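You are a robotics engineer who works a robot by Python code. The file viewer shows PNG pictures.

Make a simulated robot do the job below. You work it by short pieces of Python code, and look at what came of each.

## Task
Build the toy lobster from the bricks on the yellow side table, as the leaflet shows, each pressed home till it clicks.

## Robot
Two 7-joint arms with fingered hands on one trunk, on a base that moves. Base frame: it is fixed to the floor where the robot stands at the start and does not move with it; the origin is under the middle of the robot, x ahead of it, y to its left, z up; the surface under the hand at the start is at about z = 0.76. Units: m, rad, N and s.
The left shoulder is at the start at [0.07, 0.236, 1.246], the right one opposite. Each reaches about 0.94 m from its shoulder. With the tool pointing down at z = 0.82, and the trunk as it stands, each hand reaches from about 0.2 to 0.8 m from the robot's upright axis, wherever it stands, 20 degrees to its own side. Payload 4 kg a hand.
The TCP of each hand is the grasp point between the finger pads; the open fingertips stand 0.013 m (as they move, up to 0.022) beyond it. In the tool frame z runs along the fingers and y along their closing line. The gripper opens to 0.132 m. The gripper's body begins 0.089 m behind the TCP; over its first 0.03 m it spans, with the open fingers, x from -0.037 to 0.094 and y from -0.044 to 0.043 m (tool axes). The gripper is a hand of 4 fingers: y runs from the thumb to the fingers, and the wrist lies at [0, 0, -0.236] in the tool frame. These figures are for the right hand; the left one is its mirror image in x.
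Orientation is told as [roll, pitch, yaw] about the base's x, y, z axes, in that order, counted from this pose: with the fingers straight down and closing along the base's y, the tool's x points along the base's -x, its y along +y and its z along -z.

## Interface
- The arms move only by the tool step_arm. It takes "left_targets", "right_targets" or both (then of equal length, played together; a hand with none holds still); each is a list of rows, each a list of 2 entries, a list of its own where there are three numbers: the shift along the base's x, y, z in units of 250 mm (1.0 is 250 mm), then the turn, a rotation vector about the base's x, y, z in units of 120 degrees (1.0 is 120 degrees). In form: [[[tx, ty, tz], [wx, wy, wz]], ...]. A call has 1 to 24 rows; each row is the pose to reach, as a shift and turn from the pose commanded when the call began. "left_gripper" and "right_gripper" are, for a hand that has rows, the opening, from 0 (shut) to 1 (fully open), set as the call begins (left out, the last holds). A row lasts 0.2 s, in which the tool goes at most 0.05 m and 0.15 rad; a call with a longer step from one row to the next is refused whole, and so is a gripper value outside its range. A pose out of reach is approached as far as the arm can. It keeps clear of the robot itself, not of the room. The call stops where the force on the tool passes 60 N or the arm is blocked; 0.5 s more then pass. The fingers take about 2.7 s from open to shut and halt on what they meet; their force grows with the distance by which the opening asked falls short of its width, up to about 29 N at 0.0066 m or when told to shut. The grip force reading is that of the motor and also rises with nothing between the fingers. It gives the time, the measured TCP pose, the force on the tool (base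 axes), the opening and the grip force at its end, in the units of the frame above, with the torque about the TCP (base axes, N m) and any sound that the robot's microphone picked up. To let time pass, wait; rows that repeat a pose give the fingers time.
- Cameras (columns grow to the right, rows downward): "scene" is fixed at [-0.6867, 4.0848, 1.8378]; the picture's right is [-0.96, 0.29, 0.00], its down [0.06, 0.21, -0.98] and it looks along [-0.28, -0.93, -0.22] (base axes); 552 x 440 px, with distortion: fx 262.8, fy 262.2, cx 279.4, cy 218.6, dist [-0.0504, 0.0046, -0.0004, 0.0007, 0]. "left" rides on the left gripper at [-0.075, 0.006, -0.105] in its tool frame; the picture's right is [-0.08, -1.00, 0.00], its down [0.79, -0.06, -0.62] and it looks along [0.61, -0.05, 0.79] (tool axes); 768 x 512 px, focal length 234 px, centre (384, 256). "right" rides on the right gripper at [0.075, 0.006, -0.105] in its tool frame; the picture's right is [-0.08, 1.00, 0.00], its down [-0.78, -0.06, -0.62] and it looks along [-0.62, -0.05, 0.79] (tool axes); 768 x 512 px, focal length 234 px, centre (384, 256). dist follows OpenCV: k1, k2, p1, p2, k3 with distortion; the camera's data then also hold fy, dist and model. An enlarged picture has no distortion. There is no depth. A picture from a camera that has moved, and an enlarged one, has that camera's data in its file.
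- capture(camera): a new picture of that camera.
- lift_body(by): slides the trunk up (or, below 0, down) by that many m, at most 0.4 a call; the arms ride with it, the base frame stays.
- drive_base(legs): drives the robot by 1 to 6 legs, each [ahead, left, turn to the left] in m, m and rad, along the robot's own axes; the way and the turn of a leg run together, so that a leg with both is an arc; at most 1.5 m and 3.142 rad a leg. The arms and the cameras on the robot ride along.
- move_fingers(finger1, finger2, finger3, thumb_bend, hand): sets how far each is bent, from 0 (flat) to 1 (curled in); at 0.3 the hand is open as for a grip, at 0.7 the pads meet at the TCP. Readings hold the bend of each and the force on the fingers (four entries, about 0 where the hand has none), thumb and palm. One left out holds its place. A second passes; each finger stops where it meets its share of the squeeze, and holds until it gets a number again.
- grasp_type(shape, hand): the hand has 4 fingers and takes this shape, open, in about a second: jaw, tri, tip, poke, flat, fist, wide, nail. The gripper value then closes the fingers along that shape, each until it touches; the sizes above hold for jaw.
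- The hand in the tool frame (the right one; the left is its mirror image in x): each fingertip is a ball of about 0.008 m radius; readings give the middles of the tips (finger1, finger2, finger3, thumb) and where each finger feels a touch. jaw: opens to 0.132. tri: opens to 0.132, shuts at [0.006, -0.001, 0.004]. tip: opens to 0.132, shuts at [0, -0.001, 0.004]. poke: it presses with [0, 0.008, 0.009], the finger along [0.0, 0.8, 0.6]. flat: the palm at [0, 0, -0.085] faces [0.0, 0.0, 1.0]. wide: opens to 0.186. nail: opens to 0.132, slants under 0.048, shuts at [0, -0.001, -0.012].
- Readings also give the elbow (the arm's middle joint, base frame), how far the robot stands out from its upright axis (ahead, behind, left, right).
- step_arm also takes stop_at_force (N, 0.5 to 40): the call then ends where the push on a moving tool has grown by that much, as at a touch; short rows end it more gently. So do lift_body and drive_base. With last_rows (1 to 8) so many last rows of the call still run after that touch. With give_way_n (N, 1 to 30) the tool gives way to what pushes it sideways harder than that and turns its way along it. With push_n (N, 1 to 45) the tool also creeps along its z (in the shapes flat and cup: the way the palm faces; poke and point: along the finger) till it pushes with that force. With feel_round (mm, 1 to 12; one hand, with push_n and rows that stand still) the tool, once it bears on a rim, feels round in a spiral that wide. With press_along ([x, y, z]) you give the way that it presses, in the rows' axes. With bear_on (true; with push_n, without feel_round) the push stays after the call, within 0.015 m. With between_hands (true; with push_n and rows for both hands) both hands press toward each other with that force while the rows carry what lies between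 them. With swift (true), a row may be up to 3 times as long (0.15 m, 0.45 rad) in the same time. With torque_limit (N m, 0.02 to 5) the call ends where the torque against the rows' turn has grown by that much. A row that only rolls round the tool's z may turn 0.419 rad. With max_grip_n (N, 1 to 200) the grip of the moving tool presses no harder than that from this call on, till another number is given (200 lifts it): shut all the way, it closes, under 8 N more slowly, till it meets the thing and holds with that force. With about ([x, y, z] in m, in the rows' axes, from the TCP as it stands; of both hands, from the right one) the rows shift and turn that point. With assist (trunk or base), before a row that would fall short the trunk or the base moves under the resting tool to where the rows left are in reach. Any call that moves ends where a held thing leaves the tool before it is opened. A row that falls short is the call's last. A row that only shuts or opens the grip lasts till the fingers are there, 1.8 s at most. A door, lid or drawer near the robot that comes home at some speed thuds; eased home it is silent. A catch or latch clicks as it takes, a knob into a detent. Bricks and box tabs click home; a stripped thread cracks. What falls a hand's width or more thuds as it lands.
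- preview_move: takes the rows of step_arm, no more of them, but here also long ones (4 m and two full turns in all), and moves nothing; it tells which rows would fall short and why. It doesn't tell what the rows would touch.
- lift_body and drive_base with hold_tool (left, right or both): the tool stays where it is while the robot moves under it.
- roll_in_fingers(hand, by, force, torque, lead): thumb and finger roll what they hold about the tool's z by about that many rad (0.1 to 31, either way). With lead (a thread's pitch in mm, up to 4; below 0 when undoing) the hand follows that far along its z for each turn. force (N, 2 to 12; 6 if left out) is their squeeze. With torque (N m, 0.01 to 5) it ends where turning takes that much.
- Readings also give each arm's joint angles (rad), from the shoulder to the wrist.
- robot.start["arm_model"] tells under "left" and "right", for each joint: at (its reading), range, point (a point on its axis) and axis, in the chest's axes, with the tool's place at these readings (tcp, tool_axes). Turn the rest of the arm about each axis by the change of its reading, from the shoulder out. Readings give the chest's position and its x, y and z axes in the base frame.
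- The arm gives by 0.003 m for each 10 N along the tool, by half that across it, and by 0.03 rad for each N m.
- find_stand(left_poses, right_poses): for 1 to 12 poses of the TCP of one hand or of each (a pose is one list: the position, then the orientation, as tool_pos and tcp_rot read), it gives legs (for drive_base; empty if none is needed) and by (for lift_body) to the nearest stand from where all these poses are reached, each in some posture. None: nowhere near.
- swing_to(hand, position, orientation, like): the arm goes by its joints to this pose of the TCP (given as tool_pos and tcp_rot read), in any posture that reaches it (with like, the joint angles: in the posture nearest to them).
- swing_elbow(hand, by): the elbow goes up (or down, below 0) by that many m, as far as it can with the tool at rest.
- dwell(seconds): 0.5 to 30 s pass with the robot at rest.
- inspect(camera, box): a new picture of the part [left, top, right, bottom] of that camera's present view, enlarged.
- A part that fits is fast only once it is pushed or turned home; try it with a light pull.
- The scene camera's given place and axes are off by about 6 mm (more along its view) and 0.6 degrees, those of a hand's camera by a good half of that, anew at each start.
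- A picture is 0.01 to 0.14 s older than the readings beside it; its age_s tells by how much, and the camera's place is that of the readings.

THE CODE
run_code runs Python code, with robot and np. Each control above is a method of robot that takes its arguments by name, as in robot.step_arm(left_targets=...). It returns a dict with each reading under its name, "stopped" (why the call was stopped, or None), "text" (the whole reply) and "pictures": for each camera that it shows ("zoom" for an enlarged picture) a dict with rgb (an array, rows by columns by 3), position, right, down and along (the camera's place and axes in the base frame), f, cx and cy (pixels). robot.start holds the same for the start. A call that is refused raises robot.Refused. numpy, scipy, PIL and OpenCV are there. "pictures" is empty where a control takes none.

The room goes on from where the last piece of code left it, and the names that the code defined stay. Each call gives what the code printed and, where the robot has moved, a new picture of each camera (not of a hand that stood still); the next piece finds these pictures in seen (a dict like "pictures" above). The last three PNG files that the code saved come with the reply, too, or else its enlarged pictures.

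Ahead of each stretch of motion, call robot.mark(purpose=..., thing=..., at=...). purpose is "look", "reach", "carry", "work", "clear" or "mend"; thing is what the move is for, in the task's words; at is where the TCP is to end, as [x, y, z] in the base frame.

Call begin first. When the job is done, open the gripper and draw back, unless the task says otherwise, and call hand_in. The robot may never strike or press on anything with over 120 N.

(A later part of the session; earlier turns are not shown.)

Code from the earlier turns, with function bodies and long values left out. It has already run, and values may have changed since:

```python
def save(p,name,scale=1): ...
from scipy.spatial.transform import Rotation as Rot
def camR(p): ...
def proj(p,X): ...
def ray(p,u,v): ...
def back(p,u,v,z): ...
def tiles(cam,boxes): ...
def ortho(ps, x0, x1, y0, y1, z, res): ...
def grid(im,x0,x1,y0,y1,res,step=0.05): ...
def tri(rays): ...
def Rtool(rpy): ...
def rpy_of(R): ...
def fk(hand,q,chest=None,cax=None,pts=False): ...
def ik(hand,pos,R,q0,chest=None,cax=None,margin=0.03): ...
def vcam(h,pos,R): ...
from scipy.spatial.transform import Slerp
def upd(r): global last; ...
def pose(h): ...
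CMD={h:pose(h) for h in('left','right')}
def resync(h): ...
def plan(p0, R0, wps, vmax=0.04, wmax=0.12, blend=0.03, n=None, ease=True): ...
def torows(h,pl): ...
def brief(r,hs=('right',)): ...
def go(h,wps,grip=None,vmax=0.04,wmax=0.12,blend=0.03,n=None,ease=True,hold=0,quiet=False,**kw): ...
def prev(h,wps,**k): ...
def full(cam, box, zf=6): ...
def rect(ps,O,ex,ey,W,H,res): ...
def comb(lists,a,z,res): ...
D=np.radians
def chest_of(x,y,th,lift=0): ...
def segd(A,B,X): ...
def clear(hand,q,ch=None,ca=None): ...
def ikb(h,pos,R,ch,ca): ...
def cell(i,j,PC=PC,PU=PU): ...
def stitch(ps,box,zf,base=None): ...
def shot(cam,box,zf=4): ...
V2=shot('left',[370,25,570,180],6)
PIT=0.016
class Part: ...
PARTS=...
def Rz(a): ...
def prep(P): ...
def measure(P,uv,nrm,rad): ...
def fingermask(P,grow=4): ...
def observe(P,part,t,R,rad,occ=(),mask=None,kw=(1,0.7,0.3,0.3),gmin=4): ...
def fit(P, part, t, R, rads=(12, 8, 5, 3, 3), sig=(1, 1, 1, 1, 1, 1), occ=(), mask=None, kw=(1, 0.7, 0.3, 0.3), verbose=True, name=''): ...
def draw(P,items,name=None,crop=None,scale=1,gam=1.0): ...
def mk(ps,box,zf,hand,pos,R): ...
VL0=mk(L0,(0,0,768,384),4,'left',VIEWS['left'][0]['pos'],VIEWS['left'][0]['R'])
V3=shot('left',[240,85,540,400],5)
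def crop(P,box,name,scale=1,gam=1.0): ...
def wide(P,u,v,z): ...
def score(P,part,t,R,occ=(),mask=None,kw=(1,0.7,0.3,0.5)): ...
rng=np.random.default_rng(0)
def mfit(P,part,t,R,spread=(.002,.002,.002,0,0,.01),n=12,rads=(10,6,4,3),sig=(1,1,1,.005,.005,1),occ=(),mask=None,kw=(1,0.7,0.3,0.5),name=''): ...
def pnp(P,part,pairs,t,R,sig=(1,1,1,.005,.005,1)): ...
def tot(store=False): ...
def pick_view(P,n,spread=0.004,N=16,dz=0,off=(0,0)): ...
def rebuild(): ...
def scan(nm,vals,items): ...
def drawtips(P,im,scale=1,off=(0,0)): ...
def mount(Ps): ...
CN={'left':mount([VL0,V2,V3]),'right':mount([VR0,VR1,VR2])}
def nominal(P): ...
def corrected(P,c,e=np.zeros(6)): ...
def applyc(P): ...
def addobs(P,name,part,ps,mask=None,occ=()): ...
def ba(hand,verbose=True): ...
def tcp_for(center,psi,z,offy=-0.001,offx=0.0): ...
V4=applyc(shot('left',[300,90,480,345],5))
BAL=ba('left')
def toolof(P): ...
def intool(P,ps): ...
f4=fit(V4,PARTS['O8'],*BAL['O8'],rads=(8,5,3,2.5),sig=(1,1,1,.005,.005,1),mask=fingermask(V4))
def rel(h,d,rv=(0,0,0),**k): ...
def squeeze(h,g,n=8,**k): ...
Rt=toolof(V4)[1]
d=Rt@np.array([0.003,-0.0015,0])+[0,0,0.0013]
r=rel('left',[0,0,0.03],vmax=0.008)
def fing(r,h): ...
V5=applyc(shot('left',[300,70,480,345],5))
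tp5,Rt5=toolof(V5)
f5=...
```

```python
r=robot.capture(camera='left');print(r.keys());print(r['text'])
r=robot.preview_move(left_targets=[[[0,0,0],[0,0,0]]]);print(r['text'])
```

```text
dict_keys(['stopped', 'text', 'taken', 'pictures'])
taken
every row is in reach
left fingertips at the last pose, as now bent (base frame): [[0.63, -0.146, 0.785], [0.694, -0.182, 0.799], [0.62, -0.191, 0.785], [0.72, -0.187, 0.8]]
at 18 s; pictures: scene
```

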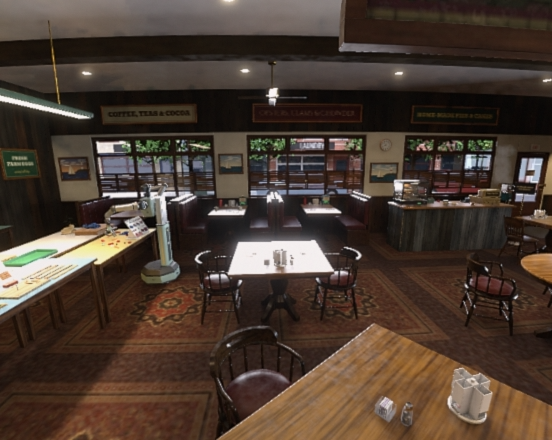

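```python
r=upd(robot.move_fingers(finger1=0.0,finger3=0.0,hand='left'));brief(r,('left',));fing(r,'left')
```

```text
t=18.7 stopped=None
 left pos [0.7024, -0.1834, 0.788] rot [0.001, -0.006, 1.387] F [-0.7, -0.9, 0.0] M [-0.02, -0.02, -0.03] w 0.0949 ff 6.9 q [1.546, 0.361, -2.066, 1.162, -1.096, 0.169, -0.661]
[[-0.0236, 0.0895, -0.0015], [0.0, 0.01, -0.0114], [0.0231, 0.0909, -0.0029], [0.0003, -0.0175, -0.0115]] [0.0, 7.0, 0.1, 0.0, 6.9, 0.1] [None, [0.0003, 0.0055, -0.0044], None, [0.0, -0.0098, -0.0045]] [0.13, 0.73, 0.13, 0.55]
at 19 s; pictures: scene, left
```

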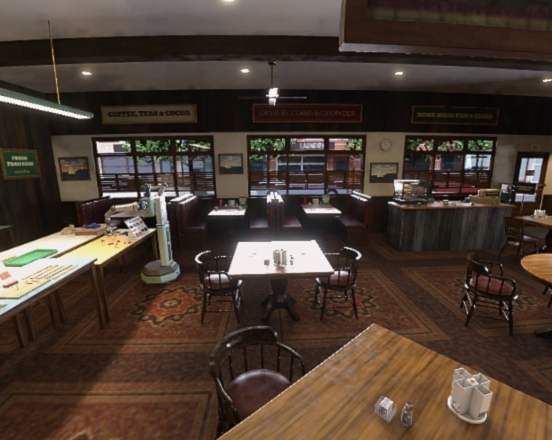

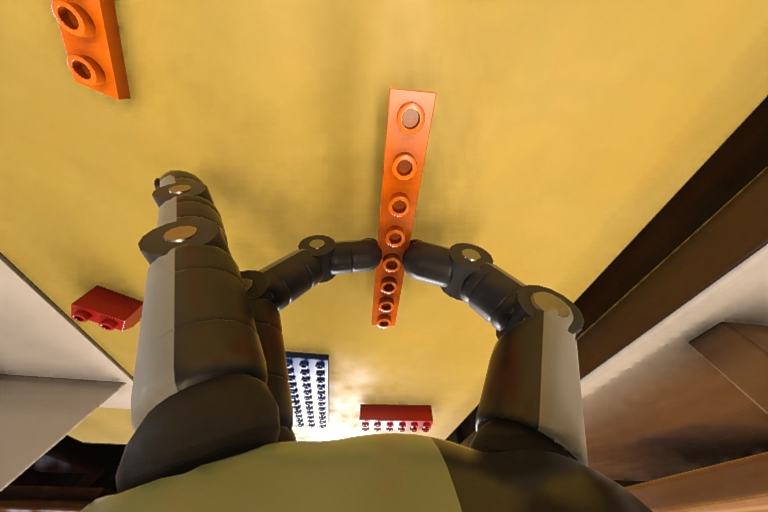

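```python
PLATE=BAL['plate']
HPL=0.0062
def target(i,j,level,yaw,plate=None):
    t,R=plate or PLATE
    return t+R@np.array([(i-5.5)*PIT,(j-3.5)*PIT,HPL+level]),R@Rz(D(yaw))
def tool_for(goal,inh,up=0.0):
    Rt=goal[1]@inh[1].T;return goal[0]+[0,0,up]-Rt@inh[0],Rt
INH=intool(V5,f5)
g=target(7,3.5,0,-90);p,R=tool_for(g,INH,0.013);print(p,rpy_of(R))
CMD['left']=toolof(V5)
p0,R0c=CMD['left']
mid=((p0+p)/2+[0,0,0.02],Slerp([0,1],Rot.from_matrix([R0c,R]))(0.5).as_matrix())
w=[mid,(p+[0,0,0.008],R),(p,R)];t=prev('left',w);print(t)
if t.startswith('every'): r=go('left',w,vmax=0.03,hold=1);fing(r,'left')
```

```text
[ 0.55047904 -0.3855001   0.78042475] [-0.00286135 -0.00942211 -0.24872041]
every row is in reach
left fingertips at the last pose, as now bent (base frame): [[0.596, -0.305, 0.781], [0.554, -0.377, 0.79], [0.552, -0.293, 0.782], [0.547, -0.403, 0.791]]
t=22.5 stopped=None
 left pos [0.5532, -0.387, 0.7809] rot [0.0, -0.002, -0.246] F [0.6, 0.8, -0.5] M [0.02, 0.03, 0.06] w 0.095 ff 6.6 q [1.637, -0.106, -2.224, 1.307, -0.941, 0.22, -1.676]
[[-0.0235, 0.0912, -0.0018], [0.0, 0.01, -0.0114], [0.0232, 0.0936, -0.0063], [0.0003, -0.0175, -0.0115]] [0.1, 6.9, 0.0, 0.1, 7.0, 0.1] [None, [0.0002, 0.0049, -0.0041], None, [0.0, -0.0099, -0.0041]] [0.13, 0.73, 0.11, 0.55]
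at 22 s; pictures: scene, left
```

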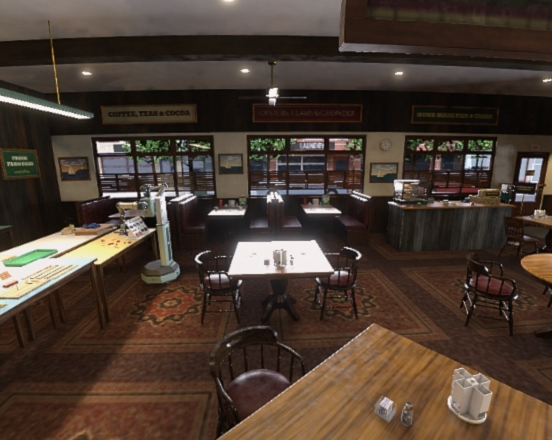

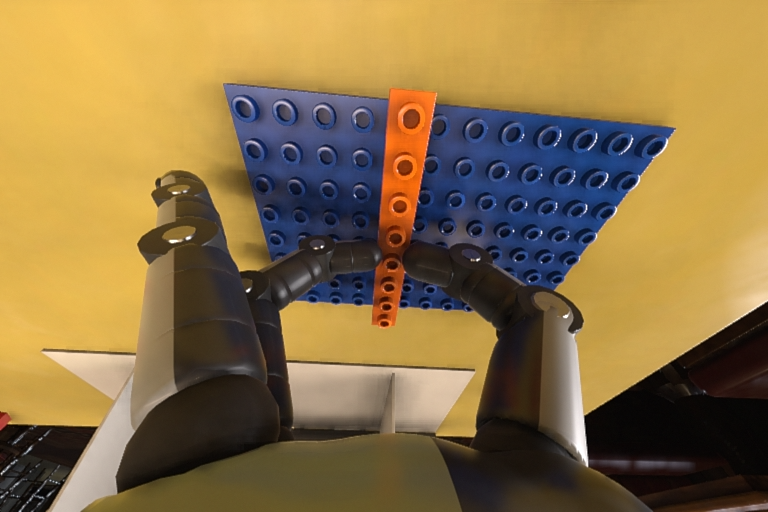

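```python
def relto(plate,ps):
    t=plate[1].T@(ps[0]-plate[0]);return t,plate[1].T@ps[1]
def report(ps,goal,name=''):
    t,R=relto(goal,ps);tw=ps[0]-goal[0]
    print(name,'off in goal axes mm',np.round(t*1e3,2),'turn deg',np.round(np.degrees(Rot.from_matrix(R).as_rotvec()),2),'| world mm',np.round(tw*1e3,2))
def fromtool(P,inh):
    tp_,Rt=toolof(P);return tp_+Rt@inh[0],Rt@inh[1]
V6=applyc(shot('left',[210,70,690,340],4))
fm=fingermask(V6)
h6=mfit(V6,PARTS['O8'],*fromtool(V6,INH),rads=(8,5,3),spread=(.0007,.0007,.001,.01,.01,.005),sig=(1,1,1,.05,.05,1),mask=fm,n=10,name='held')
p6=mfit(V6,PARTS['plate'],*PLATE,rads=(16,10,5,3),spread=(.002,.002,.001,.003,.003,.005),sig=(1,1,1,.02,.02,1),mask=fm,occ=[(PARTS['O8'],*h6)],n=8,name='plate')
report(h6,target(7,3.5,0,-90,p6))
print('in tool',intool(V6,h6)[0],np.degrees(Rot.from_matrix(intool(V6,h6)[1]).as_euler('xyz')))
draw(V6,[(PARTS['plate'],*p6),(PARTS['O8'],*h6,(255,255,255))],'a.png',gam=0.7)
```

```text
held scores [203, 185, 184, 184, 184, 182, 162, 159]
held pos [ 554.19 -391.63  779.74] rpy deg [  1.42   0.21 -13.95] n 413 med [0.39, None, 0.51, 0.47] sd [0.07 0.05 0.14 0.42 0.18 0.05]
plate scores [759, 758, 495, 364, 266, 254, 215, 95]
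plate pos [ 544.43 -412.18  759.32] rpy deg [-2.000e-02 -1.100e-01  7.593e+01] n 2251 med [1.11, 0.1, 0.41, 0.45] sd [0.02 0.03 0.04 0.04 0.05 0.02]
 off in goal axes mm [ 4.48 -1.65 14.17] turn deg [1.3  0.23 0.11] | world mm [ 3.93 -2.71 14.17]
in tool [-0.00103182 -0.00339096  0.00111374] [-178.54210912   -0.24799109  179.80004649]
at 22 s; pictures: a.png
```

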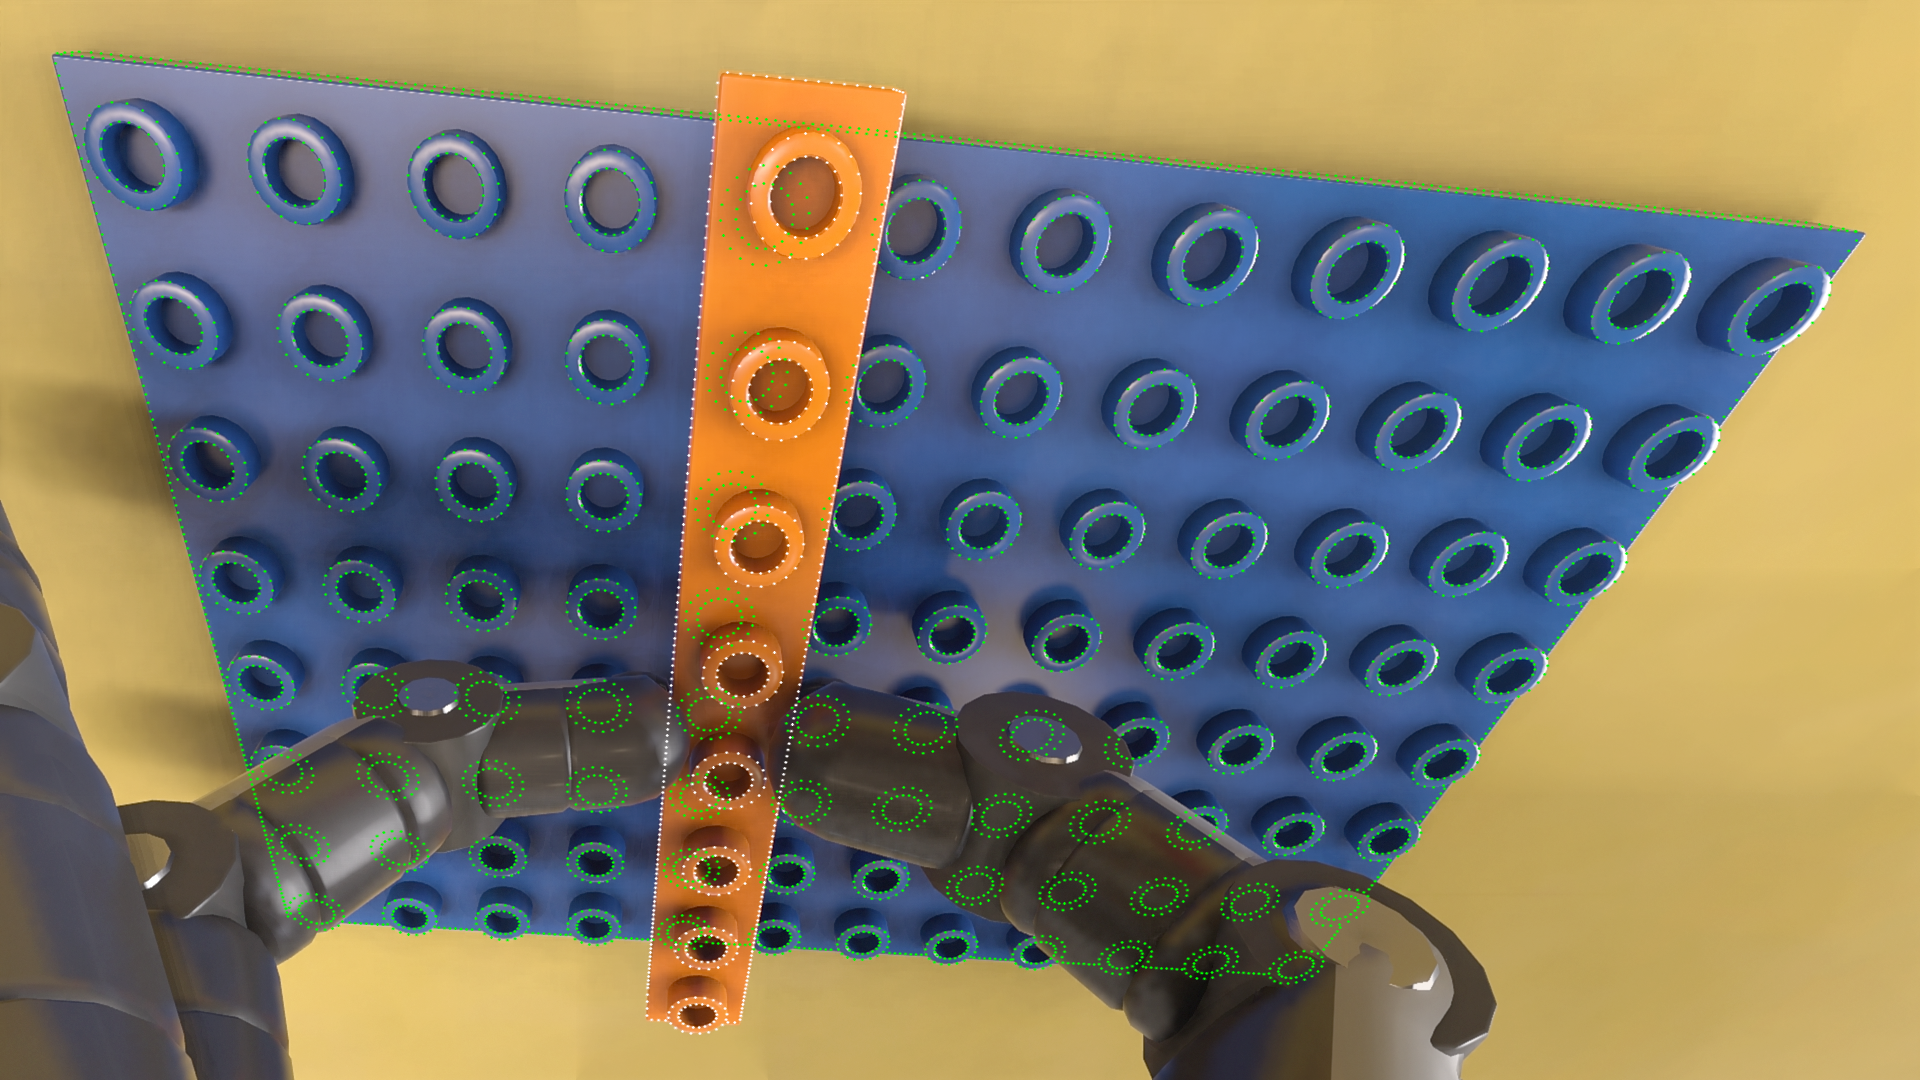

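```python
def correct(h,held,goal,up,tilt=0.0,**k):
    # move so that the held part comes to 'up' over its goal; turn about the part
    rv=Rot.from_matrix(goal[1]@held[1].T).as_rotvec();rv[:2]*=tilt
    dR=Rot.from_rotvec(rv).as_matrix();tp_=toolof(LASTP[h])[0]
    d=goal[0]+[0,0,up]+dR@(tp_-held[0])-tp_
    print('shift mm',np.round(d*1e3,2),'turn deg',np.round(np.degrees(rv),2))
    return rel(h,d,rv,**k)
LASTP={'left':V6}
r=correct('left',h6,target(7,3.5,0,-90,p6),0.0068,tilt=0.5,n=2,hold=1)
def look2(h,part,inh,box,plate=None,built=(),zf=4,name='a.png',gam=0.7,n=8,sp=1.0):
    P=applyc(shot(h,box,zf));LASTP[h]=P;fm=fingermask(P)
    hh=mfit(P,part,*fromtool(P,inh),rads=(8,5,3),spread=np.array((.0006,.0006,.0008,.01,.01,.005))*sp,sig=(1,1,1,.05,.05,1),mask=fm,n=n,name='held')
    pp=mfit(P,PARTS['plate'],*(plate or PLATE),rads=(12,7,4,3),spread=(.001,.001,.0007,.002,.002,.003),sig=(1,1,1,.02,.02,1),mask=fm,occ=[(part,*hh)]+list(built),n=4,name='plate')
    if name: draw(P,[(PARTS['plate'],*pp),(part,*hh,(255,255,255))],name,gam=gam)
    ih=intool(P,hh);print('in tool',np.round(ih[0]*1e3,2),np.round(np.degrees(Rot.from_matrix(ih[1]).as_euler('xyz')),2))
    return P,hh,pp
V7,h7,p7=look2('left',PARTS['O8'],intool(V6,h6),[200,70,700,340],name=None)
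report(h7,target(7,3.5,0,-90,p7))
```

```text
shift mm [-3.93  2.73 -7.41] turn deg [-0.66  0.05 -0.12]
t=23.3 stopped=None
 left pos [0.5493, -0.3841, 0.7734] rot [-0.011, -0.009, -0.251] F [0.2, 0.2, -0.5] M [-0.03, 0.04, 0.0] w 0.095 ff 6.9 q [1.625, -0.087, -2.225, 1.337, -0.918, 0.187, -1.672]
held scores [203, 203, 199, 199, 199, 154, 93, 86]
held pos [ 550.45 -389.35  773.15] rpy deg [ -0.28  -0.97 -14.35] n 392 med [0.29, None, 0.53, 0.56] sd [0.07 0.05 0.13 0.45 0.19 0.05]
plate scores [752, 752, 751, 428]
plate pos [ 544.3  -412.57  759.41] rpy deg [0.00e+00 5.00e-02 7.58e+01] n 2166 med [0.9, None, 0.38, 0.55] sd [0.02 0.02 0.04 0.04 0.05 0.02]
in tool [-2.04 -3.38 -0.14] [-179.36    0.53  179.76]
 off in goal axes mm [0.27 0.01 7.57] turn deg [-0.23 -0.97 -0.15] | world mm [ 0.26 -0.05  7.57]
at 23 s; pictures: scene, left, 134_zoom.png, 135_zoom.png, 136_zoom.png
```

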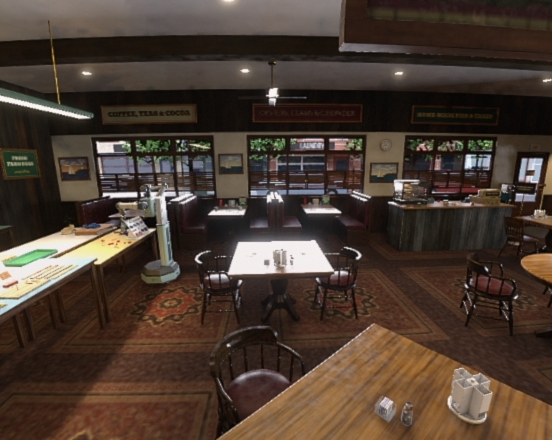

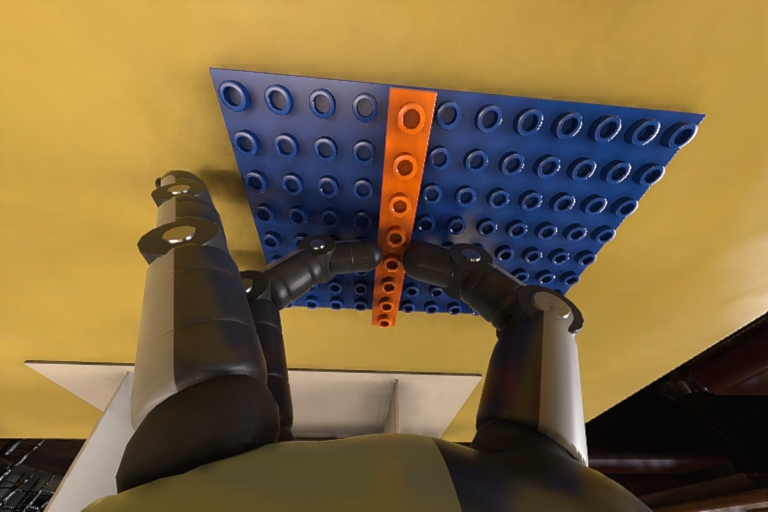

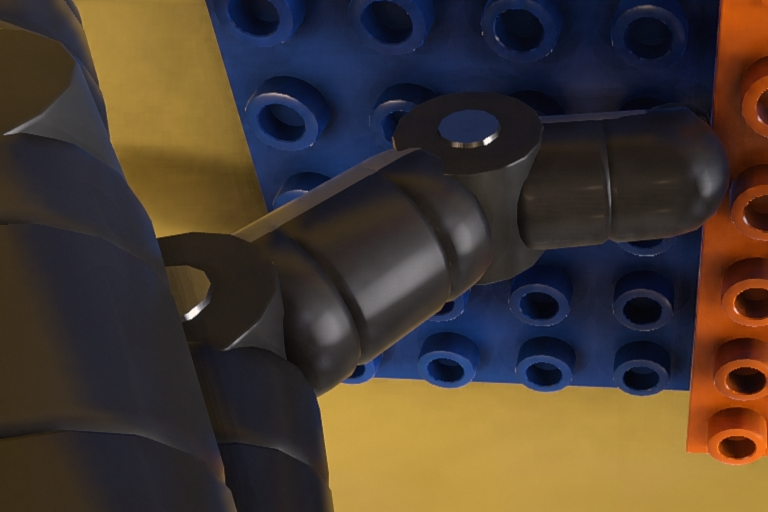

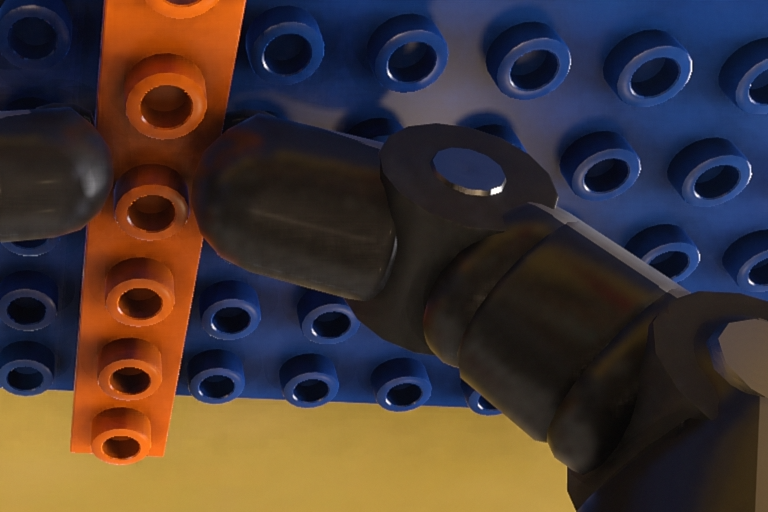

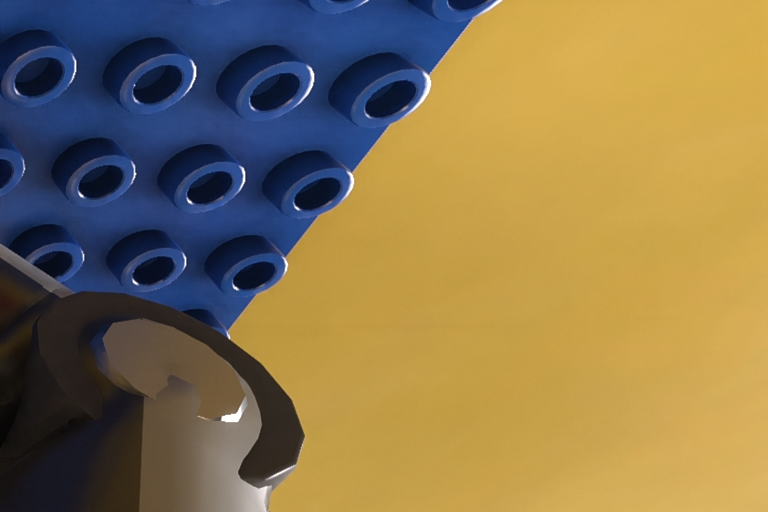

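```python
def eul(R): return np.round(np.degrees(Rot.from_matrix(R).as_euler('xyz')),2)
applyc(V4);applyc(V5)
f4=mfit(V4,PARTS['O8'],np.array([0.7043,-0.1824,0.7593]),Rz(D(79)),rads=(14,8,5,3),sig=(1,1,1,.005,.005,1),mask=fingermask(V4),n=10)
for nm,P,ps in(('V4',V4,f4),('V5',V5,f5),('V6',V6,h6),('V7',V7,h7)):
    for kw in((1,0.7,0.3,0.5),(0,0,0,1),(0,0,1,1),(0.3,0,0,1)):
        f_=fit(P,PARTS['O8'],*ps,rads=(6,5,4,4),sig=(1,1,1,.01,.05,1),mask=fingermask(P),kw=kw,verbose=False);ih=intool(P,f_);o=fit.last
        print(nm,kw,np.round(ih[0]*1e3,2),eul(ih[1]),'z',round(f_[0][2]*1e3,2),eul(f_[1])[:2],[round(float(np.median(o['off'][(o['K']==k)&(o['w']>0)])),2) for k in range(4) if ((o['K']==k)&(o['w']>0)).any()])
draw(V7,[(PARTS['O8'],*h7,(255,255,255))],'a.png',crop=120,scale=1.5)
```

```text
scores [231, 231, 229, 229, 189, 179, 164, 107]
 pos [ 704.29 -181.76  759.64] rpy deg [ 0.08  0.   79.13] n 447 med [0.39, 1.0, 0.8, 0.7] sd [0.03 0.06 0.11 0.12 0.22 0.04]
V4 (1, 0.7, 0.3, 0.5) [ 2.54 -2.57 -2.21] [-179.79   -0.24 -179.69] z 759.59 [ 0.19 -0.  ] [-0.31, -2.38, 0.08, 0.17]
V4 (0, 0, 0, 1) [ 2.48 -2.42 -2.3 ] [-179.35   -0.23 -179.68] z 759.68 [ 0.63 -0.01] [0.19]
V4 (0, 0, 1, 1) [ 2.58 -2.49 -2.06] [-179.51   -0.24 -179.64] z 759.44 [ 0.47 -0.  ] [0.1, -0.32]
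V4 (0.3, 0, 0, 1) [ 2.49 -2.56 -2.31] [ 179.94   -0.25 -179.69] z 759.69 [-0.08  0.01] [-0.36, 0.22]
V5 (1, 0.7, 0.3, 0.5) [-0.79 -3.48  1.37] [-179.7    -0.49  179.78] z 787.84 [0.19 0.18] [-0.38, 0.27, -0.25]
V5 (0, 0, 0, 1) [-0.98 -3.41  1.09] [-179.8    -0.34  179.81] z 788.13 [0.09 0.02] [-0.17]
V5 (0, 0, 1, 1) [-1.03 -3.42  1.1 ] [-179.78   -0.2   179.82] z 788.11 [ 0.11 -0.12] [0.12, -0.44]
V5 (0.3, 0, 0, 1) [-0.84 -3.49  1.27] [179.98  -0.49 179.81] z 787.94 [-0.13  0.17] [-0.15, -0.16]
V6 (1, 0.7, 0.3, 0.5) [-1.12 -3.43  0.95] [-1.7864e+02 -9.0000e-02  1.7985e+02] z 779.9 [1.32 0.05] [-0.93, 0.18, -0.14]
V6 (0, 0, 0, 1) [-1.19 -3.37  0.91] [-1.7858e+02 -8.0000e-02  1.7984e+02] z 779.94 [1.37 0.04] [-0.17]
V6 (0, 0, 1, 1) [-1.19 -3.35  0.94] [-1.7863e+02 -5.0000e-02  1.7984e+02] z 779.91 [1.33 0.01] [0.11, -0.34]
V6 (0.3, 0, 0, 1) [-1.15 -3.4   0.95] [-1.7867e+02 -1.1000e-01  1.7984e+02] z 779.9 [1.29 0.07] [-0.8, -0.15]
V7 (1, 0.7, 0.3, 0.5) [-2.03 -3.38 -0.15] [-179.37    0.56  179.76] z 773.16 [-0.28 -1.  ] [-0.04, 0.05, -0.42]
V7 (0, 0, 0, 1) [-1.21 -3.54  0.89] [-1.7956e+02 -6.0000e-02  1.7984e+02] z 772.11 [-0.47 -0.38] [-0.24]
V7 (0, 0, 1, 1) [-1.21 -3.51  0.93] [-1.7954e+02 -3.0000e-02  1.7984e+02] z 772.08 [-0.45 -0.42] [0.06, -0.37]
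V7 (0.3, 0, 0, 1) [-1.44 -3.46  0.56] [-179.33    0.2   179.8 ] z 772.45 [-0.24 -0.64] [-0.45, -0.4]
at 23 s; pictures: a.png
```

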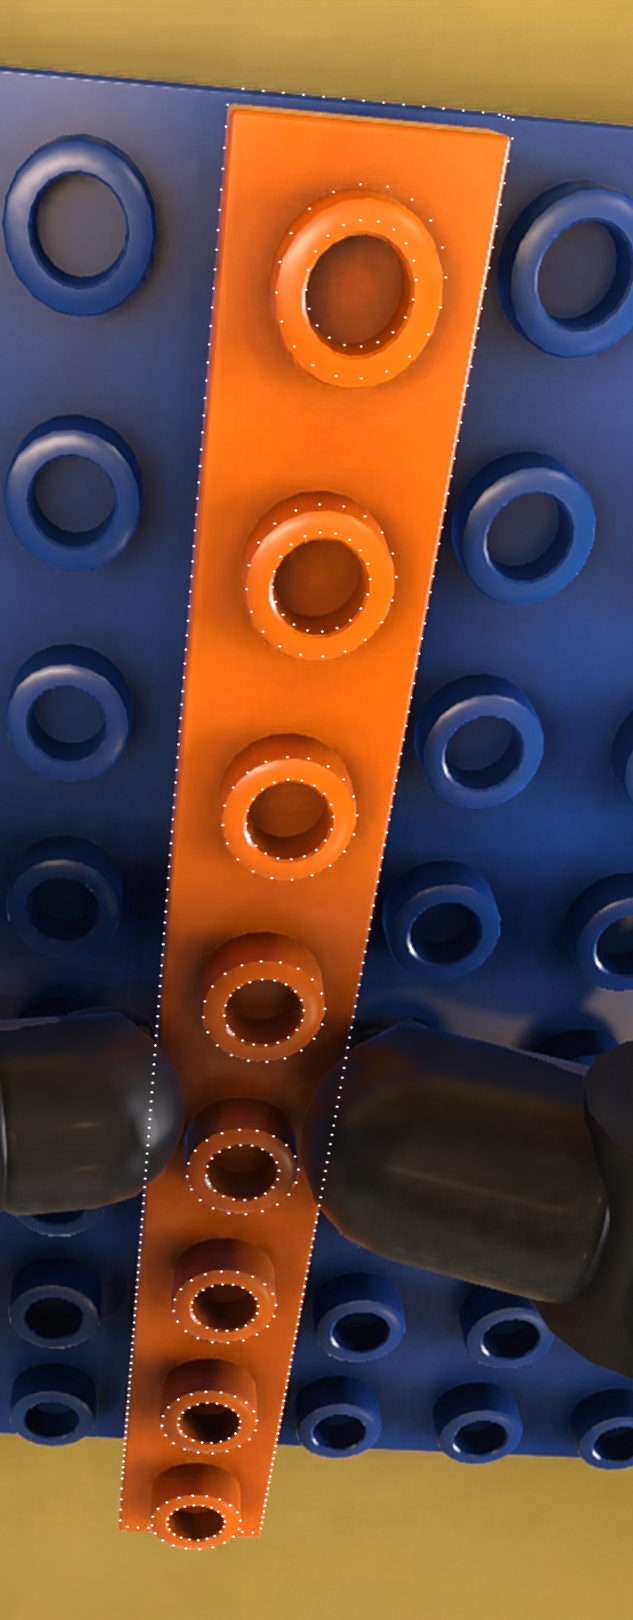

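```python
h7=fit(V7,PARTS['O8'],*h7,rads=(8,6,4,4),sig=(1,1,1,.01,.05,1),mask=fingermask(V7),kw=(0,0,0.5,1))
p7=fit(V7,PARTS['plate'],*p7,rads=(4,4),sig=(1,1,1,.02,.02,1),mask=fingermask(V7),kw=(0,0,0.5,1),occ=[(PARTS['O8'],*h7)])
G=target(7,3.5,0,-90,p7);report(h7,G)
def say(r):
    for l in r['text'].split('\n'):
        if any(k in l.lower() for k in('sound','click','heard','thud','crack','felt','sank','went')): print('  >>',l)
def lower(h,held,goal,first,depth,f,step=0.001):
    rv=Rot.from_matrix(goal[1]@held[1].T).as_rotvec();rv[:2]=0
    dR=Rot.from_rotvec(rv).as_matrix();tp_=toolof(LASTP[h])[0]
    d=goal[0]+[0,0,first]+dR@(tp_-held[0])-tp_
    p,R=CMD[h];n=int(round((first-depth)/step))
    pl=[(p+d-[0,0,k*step],dR@R) for k in range(n+1)];print('shift',np.round(d*1e3,2),'rows',len(pl))
    r=upd(robot.step_arm(**{h+'_targets':torows(h,pl)},stop_at_force=f))
    if r['stopped']: resync(h)
    else: CMD[h]=pl[-1]
    brief(r,(h,));say(r);fing(r,h);return r
robot.mark(purpose='work',thing='orange 1x8 plate',at=[0.549,-0.384,0.767])
r=lower('left',h7,G,0.006,-0.002,4)
```

```text
pos [ 549.61 -389.29  772.09] rpy deg [ -0.45  -0.4  -14.43] n 254 med [None, None, 0.41, 0.46] sd [0.13 0.11 0.19 0.55 0.24 0.07]
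 pos [ 544.33 -412.6   759.37] rpy deg [-4.000e-02  6.000e-02  7.581e+01] n 1946 med [None, None, 0.32, 0.52] sd [0.02 0.02 0.03 0.03 0.04 0.02]
 off in goal axes mm [-0.59 -0.12  6.54] turn deg [-0.39 -0.36 -0.24] | world mm [-0.6   0.03  6.54]
shift [ 0.59 -0.03 -0.54] rows 9
t=25.0 stopped=stopped in row 6 (left hand): the force on the tool changed by as much as was asked; the commanded pose now lies on the row's line, as far along as the tool got
 left pos [0.5481, -0.385, 0.7697] rot [-0.011, -0.009, -0.251] F [-0.1, -0.5, 0.4] M [0.0, 0.01, 0.03] w 0.095 ff 7.7 q [1.62, -0.091, -2.229, 1.328, -0.916, 0.187, -1.674]
[[-0.0235, 0.0912, -0.0018], [0.0, 0.01, -0.0114], [0.0232, 0.0936, -0.0063], [0.0003, -0.0175, -0.0115]] [0.0, 7.6, 0.1, 0.1, 7.8, 0.1] [None, [-0.0002, 0.005, -0.0048], None, [0.0009, -0.0107, -0.0043]] [0.13, 0.73, 0.11, 0.55]
at 25 s; pictures: scene
```

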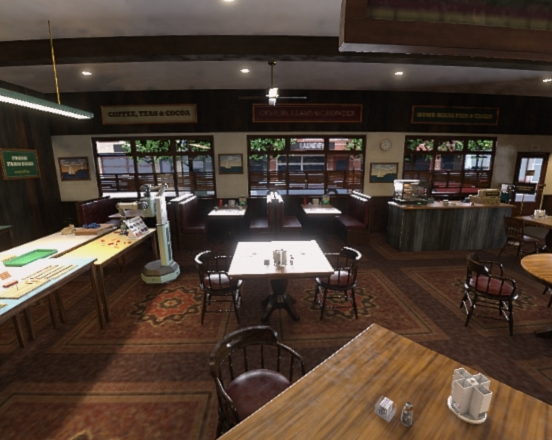

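```python
def look2(h,part,inh,box,plate=None,built=(),zf=4,name='a.png',gam=0.7,n=6,sp=1.0,kw=(0.15,0.1,0.5,1),world=None,crop=150,scale=1):
    P=applyc(shot(h,box,zf));LASTP[h]=P;fm=fingermask(P)
    st=world if world is not None else fromtool(P,inh)
    hh=mfit(P,part,*st,rads=(9,6,4,3),spread=np.array((.0006,.0006,.0008,.01,.01,.005))*sp,sig=(1,1,1,.03,.03,1),mask=fm,n=n,kw=kw,name='held')
    pp=mfit(P,PARTS['plate'],*(plate or PLATE),rads=(12,7,4,3),spread=(.001,.001,.0007,.002,.002,.003),sig=(1,1,1,.02,.02,1),mask=fm,occ=[(part,*hh)]+list(built),n=4,kw=(0.15,0.1,0.5,1),name='plate')
    if name: draw(P,[(part,*hh,(255,255,255)),(PARTS['plate'],*pp)],name,gam=gam,crop=crop,scale=scale)
    ih=intool(P,hh);print('in tool',np.round(ih[0]*1e3,2),eul(ih[1]))
    return P,hh,pp
V8,h8,p8=look2('left',PARTS['O8'],intool(V7,h7),[200,60,710,340])
report(h8,target(7,3.5,0,-90,p8))
```

```text
held scores [185, 185, 185, 179, 80, 66]
held pos [ 549.3  -389.21  769.41] rpy deg [ -0.14  -0.17 -14.16] n 412 med [0.25, None, 0.41, 0.39] sd [0.11 0.1  0.17 0.56 0.21 0.06]
plate scores [1201, 417, 408, 396]
plate pos [ 543.43 -412.31  759.49] rpy deg [-5.000e-02 -8.000e-02  7.585e+01] n 2187 med [1.66, None, 0.33, 0.51] sd [0.02 0.02 0.03 0.03 0.04 0.02]
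in tool [-1.2  -3.67  0.88] [-179.36   -0.27  179.73]
 off in goal axes mm [ 0.05 -0.15  3.69] turn deg [-0.22 -0.11 -0.01] | world mm [ 0.   -0.17  3.69]
at 25 s; pictures: a.png
```

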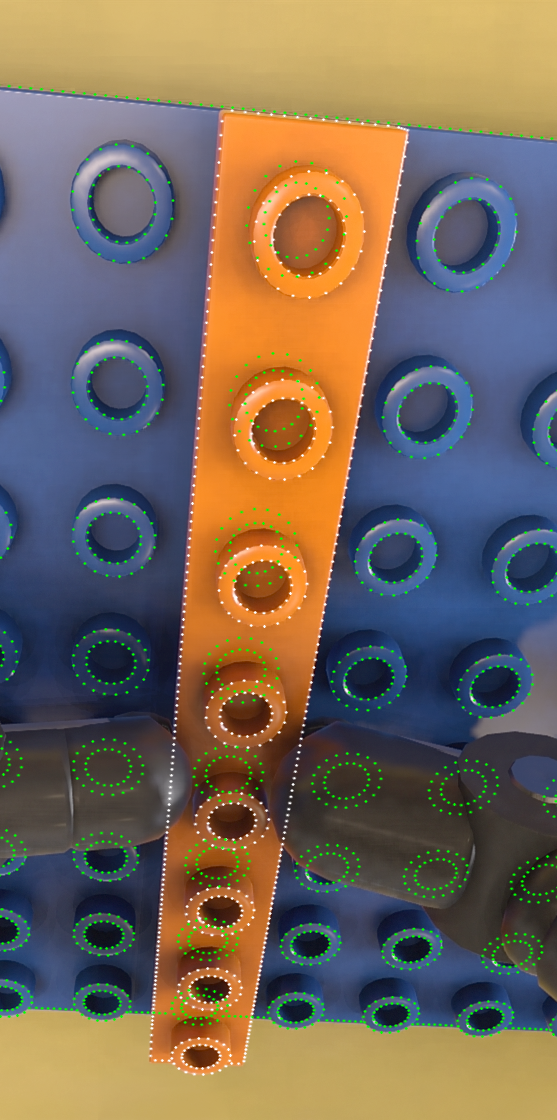

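```python
def press(h,f,rows=6,**k):
    r=upd(robot.step_arm(**{h+'_targets':[[[0,0,0],[0,0,0]]]*rows},push_n=f,**k));resync(h)
    brief(r,(h,));print('  mean F',r.get(h+'_mean force'));say(r);fing(r,h);return r
r=press('left',15,6)
print([k for k in r.keys() if not k.startswith(('left_','right_'))])
V9,h9,p9=look2('left',PARTS['O8'],intool(V8,h8),[200,60,710,340],plate=p8,sp=1.5,n=10)
report(h9,target(7,3.5,0,-90,p9))
```

```text
t=26.4 stopped=None
 left pos [0.549, -0.3869, 0.7668] rot [-0.014, -0.011, -0.249] F [-2.8, 2.8, 13.4] M [0.0, 0.01, 0.03] w 0.095 ff 10.9 q [1.609, -0.098, -2.234, 1.312, -0.911, 0.185, -1.681]
  mean F [-1.44, 1.17, 10.73]
[[-0.023, 0.0913, -0.0038], [0.0006, 0.012, -0.0118], [0.0235, 0.1008, -0.0112], [-0.0002, -0.0158, -0.0134]] [0.3, 12.2, 0.1, 0.1, 9.3, 0.0] [None, [0.0013, 0.0083, -0.0058], None, [-0.0001, -0.0098, -0.0063]] [0.12, 0.73, 0.03, 0.91]
['stopped', 'text', 'clock', "left joints allow a turn about the tool's z of", 'trunk travel left (down, up)', 'robot x, y, heading', 'stands out', 'chest position', 'chest axes', 'pictures']
held scores [176, 176, 82, 75, 68, 58, 56, 51]
held pos [ 550.23 -391.2   769.5 ] rpy deg [  1.46  -0.07 -14.19] n 409 med [0.85, None, 0.5, 0.34] sd [0.11 0.11 0.16 0.62 0.22 0.06]
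plate scores [358, 357, 357, 335]
plate pos [ 542.77 -414.25  759.46] rpy deg [-7.00e-01 -6.00e-02  7.58e+01] n 1145 med [2.25, None, 1.25, 1.15] sd [0.04 0.03 0.04 0.04 0.05 0.03]
in tool [-0.95 -2.98 -2.5 ] [-177.75   -0.43  179.71]
 off in goal axes mm [1.7  0.19 3.79] turn deg [1.39 0.63 0.  ] | world mm [ 1.64 -0.22  3.81]
at 26 s; pictures: scene, left, a.png
```

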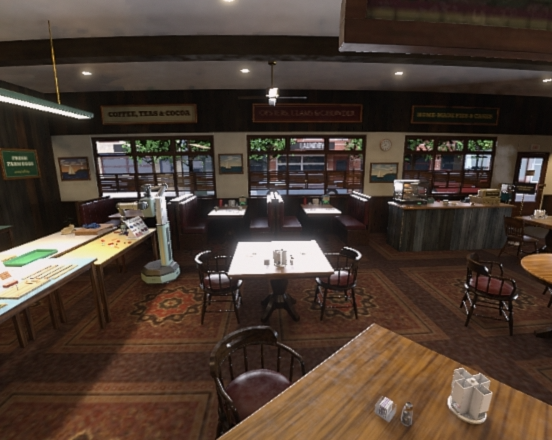

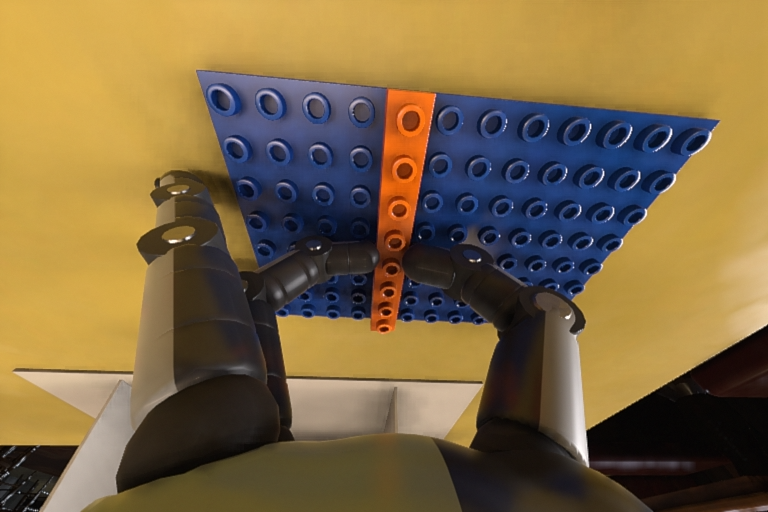

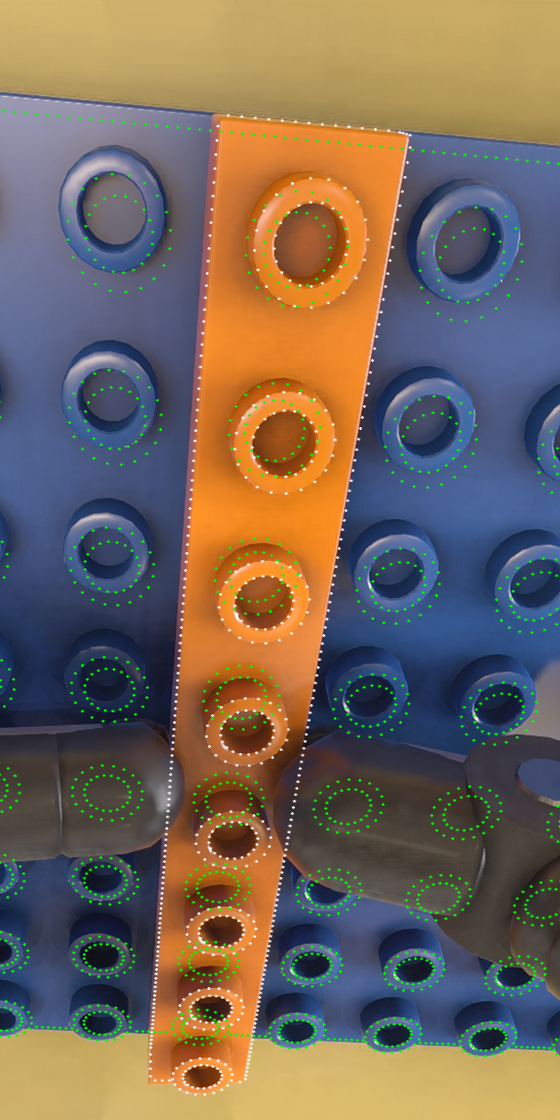

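```python
def fitplate(P,start,occ=(),n=6,mask=None,name='plate'):
    fm=fingermask(P) if mask is None else mask
    best=None;pt=PARTS['plate']
    # coarse: outline only, then studs
    c=[fit(P,pt,*start,rads=(30,20,12,8,5),sig=(1,1,.002,.003,.003,1),mask=fm,occ=occ,kw=(1,0,0,0),verbose=False),start]
    for k in range(n): 
        d=rng.normal(size=3)*[.001,.001,.0005];c.append((start[0]+d,start[1]))
    res=[]
    for s in c:
        f_=fit(P,pt,*s,rads=(12,7,4,3),sig=(1,1,1,.01,.01,1),mask=fm,occ=occ,kw=(0.3,0.1,0.5,1),verbose=False);res.append((score(P,pt,*f_,occ,fm,(0.15,0.1,0.5,1)),f_))
        if len(res)>=2 and sorted([a[0] for a in res])[-2]>0.97*max(a[0] for a in res) and np.median(np.abs(fit.last['off'][fit.last['w']>0]))<0.7: break
    res.sort(key=lambda a:-a[0]);print(name,'scores',[round(a[0]) for a in res])
    return fit(P,pt,*res[0][1],rads=(4,3),sig=(1,1,1,.02,.02,1),mask=fm,occ=occ,kw=(0.05,0,0.5,1),name=name)
p9=fitplate(V9,p8,[(PARTS['O8'],*h9)])
report(h9,target(7,3.5,0,-90,p9))
```

```text
plate scores [1233, 537, 379, 370, 369, 339, 321, 305]
plate pos [ 544.38 -414.02  760.  ] rpy deg [ 2.000e-02 -9.000e-02  7.581e+01] n 2215 med [1.64, None, 0.32, 0.55] sd [0.02 0.02 0.03 0.03 0.03 0.02]
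 off in goal axes mm [ 0.07 -0.42  3.26] turn deg [ 1.37 -0.09  0.01] | world mm [-0.03 -0.43  3.26]
at 26 s; pictures: none, as the robot has not moved
```

```python
def rows(h,ds,grip=None,quiet=False,**k):
    p,R=CMD[h];pl=[(p+np.array(d,float),R) for d in ds];a={h+'_targets':torows(h,pl)}
    if grip is not None: a[h+'_gripper']=float(grip)
    r=upd(robot.step_arm(**a,**k))
    if r['stopped'] or 'push_n' in k: resync(h)
    else: CMD[h]=pl[-1]
    if not quiet: brief(r,(h,));say(r);fing(r,h)
    return r
up=lambda *zs:[(0,0,z*1e-3) for z in zs]
r=rows('left',up(3,4.5,5,6,12,19),grip=0.17)
resync('left')
V10,h10,p10=look2('left',PARTS['O8'],None,[200,60,710,340],plate=p9,world=h9,sp=1.5,n=10)
p10=fitplate(V10,p10,[(PARTS['O8'],*h10)])
report(h10,target(7,3.5,0,-90,p10))
```

```text
t=28.1 stopped=None
 left pos [0.5475, -0.3842, 0.7793] rot [-0.011, -0.009, -0.251] F [0.0, 0.3, -0.2] M [-0.01, -0.02, -0.04] w 0.0217 ff 0.1 q [1.637, -0.086, -2.215, 1.347, -0.929, 0.19, -1.667]
[[-0.0232, 0.097, -0.0071], [-0.0002, 0.0181, -0.011], [0.0238, 0.1011, -0.0106], [-0.0003, -0.0211, -0.0133]] [0.0, 0.0, 0.0, 0.0, 0.0, 0.0] None [0.07, 0.7, 0.02, 0.52]
held scores [185, 183, 182, 181, 96, 78, 76, 73]
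held pos [ 548.99 -389.88  768.78] rpy deg [  3.4   -0.1  -14.16] n 485 med [0.51, 0.73, 0.32, 0.37] sd [0.13 0.13 0.2  0.76 0.28 0.07]
plate scores [1286, 434, 429, 419]
plate pos [ 542.99 -413.04  759.21] rpy deg [ 6.00e-02 -7.00e-02  7.58e+01] n 2268 med [1.18, None, 0.35, 0.48] sd [0.02 0.02 0.03 0.03 0.04 0.02]
in tool [-1.83 -2.49 11.1 ] [-175.81   -0.25  179.68]
plate scores [1286, 1286]
plate pos [ 543.   -413.05  759.21] rpy deg [ 6.000e-02 -7.000e-02  7.581e+01] n 2270 med [1.2, None, 0.35, 0.48] sd [0.02 0.02 0.03 0.03 0.04 0.02]
 off in goal axes mm [ 0.12 -0.06  3.34] turn deg [ 3.34 -0.16  0.04] | world mm [ 0.11 -0.1   3.34]
at 28 s; pictures: scene, left, a.png
```

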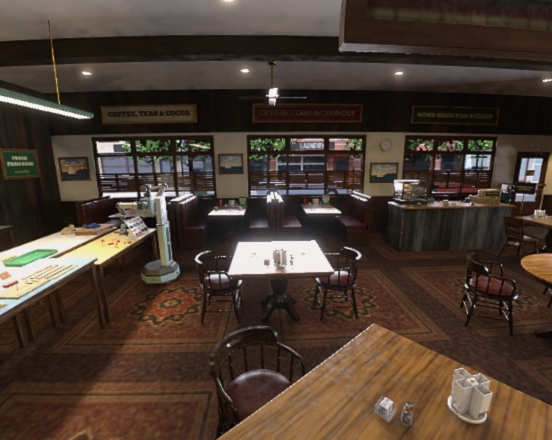

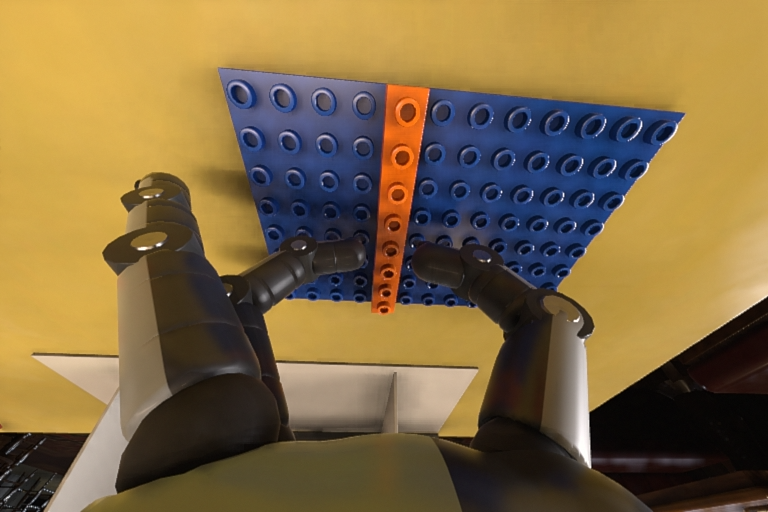

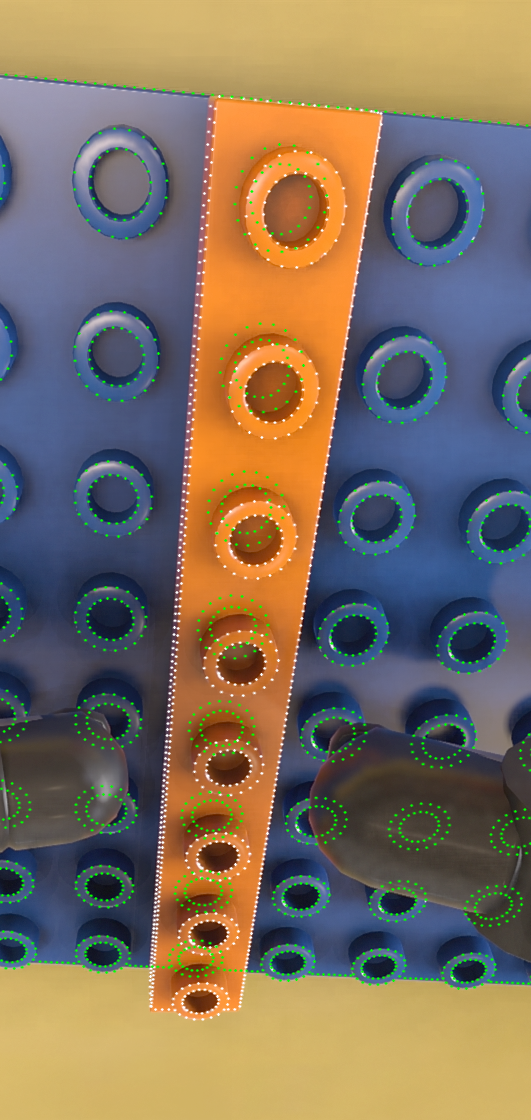

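```python
Rt=toolof(V10)[1];d=Rt@np.array([-0.0015,-0.0018,0])
r=rows('left',[d,d,d],grip=0.0,max_grip_n=8)
r=press('left',25,8);print(r['text'])
```

```text
t=29.2 stopped=None
 left pos [0.5482, -0.3866, 0.7792] rot [-0.011, -0.009, -0.251] F [-0.5, 0.5, 0.4] M [-0.01, -0.02, -0.02] w 0.0018 ff 0.1 q [1.635, -0.089, -2.217, 1.34, -0.929, 0.194, -1.67]
[[-0.0232, 0.1024, -0.0124], [-0.0006, 0.0079, -0.0108], [0.0225, 0.0991, -0.0087], [-0.0002, -0.0135, -0.0122]] [0.0, 0.0, 0.1, 0.0, 0.0, 0.1] None [0.01, 0.75, 0.04, 0.87]
t=31.3 stopped=None
 left pos [0.5486, -0.3879, 0.7695] rot [-0.013, -0.013, -0.251] F [-1.4, 4.0, 25.1] M [0.09, 0.06, -0.01] w 0.0016 ff 8.5 q [1.613, -0.103, -2.229, 1.302, -0.918, 0.194, -1.684]
  mean F [-0.78, 1.99, 17.57]
  >> heard: click
[[-0.0229, 0.0812, 0.0024], [0.0002, 0.0037, -0.014], [0.0239, 0.0842, 0.0008], [0.0003, -0.0083, -0.0148]] [0.8, 22.8, 0.5, 0.0, 0.0, 0.0] [[-0.0232, 0.0809, 0.0088], [0.0017, 0.0012, -0.0105], [0.0233, 0.0854, 0.0092], None] [0.23, 0.77, 0.19, 0.92]
clock: 31.3
left_tool_pos: [0.5486, -0.3879, 0.7695]
left_tcp_rot: [-0.013, -0.013, -0.251]
left_contact_force: [-1.4, 4.0, 25.1]
left_mean force: [-0.78, 1.99, 17.57]
left_moment: [0.09, 0.06, -0.01]
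left_grip_width: 0.0016
left_finger_force: 8.5
left_shape: nail
left_bend: [0.23, 0.77, 0.19, 0.92]
left_finger forces: [0.8, 22.8, 0.5, 0.0, 0.0, 0.0]
left_fingertips: [[-0.0229, 0.0812, 0.0024], [0.0002, 0.0037, -0.014], [0.0239, 0.0842, 0.0008], [0.0003, -0.0083, -0.0148]]
left_touch: [[-0.0232, 0.0809, 0.0088], [0.0017, 0.0012, -0.0105], [0.0233, 0.0854, 0.0092], -]
left_joint angles: [1.613, -0.103, -2.229, 1.302, -0.918, 0.194, -1.684]
left_elbow: [0.4995, -0.1475, 1.2399]
right_tool_pos: [0.2247, -0.6751, 1.1065]
right_tcp_rot: [0.003, 0.0, 0.269]
right_contact_force: [-0.1, 0.5, -0.2]
right_mean force: [0.02, -0.05, 0.02]
right_moment: [0.0, 0.02, 0.03]
right_grip_width: 0.132
right_finger_force: 0.2
right_shape: jaw
right_bend: [0.3, 0.3, 0.3, 0.3]
right_finger forces: [0.0, 0.0, 0.0, 0.0, 0.1, 0.0]
right_fingertips: [[0.0227, 0.0739, 0.0054], [-0.0002, 0.0744, 0.0047], [-0.0231, 0.0739, 0.0053], [-0.0003, -0.0744, 0.0035]]
right_joint angles: [0.452, 2.281, -0.154, 2.484, -1.227, 0.668, 0.293]
right_elbow: [-0.0655, -0.7036, 1.4577]
left joints allow a turn about the tool's z of: [1.571, -5.061]
trunk travel left (down, up): [-0.724, 0.216]
robot x, y, heading: [0.0542, -0.2182, -0.242]
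stands out: [0.62, 0.288, 0.298, 0.588]
chest position: [0.0545, -0.2179, 1.2454]
chest axes: [[0.9699, -0.2437, 0.0], [0.2437, 0.9699, 0.0012], [-0.0002, -0.0011, 1.0]]
heard: click
at 31 s; pictures: scene, left
```

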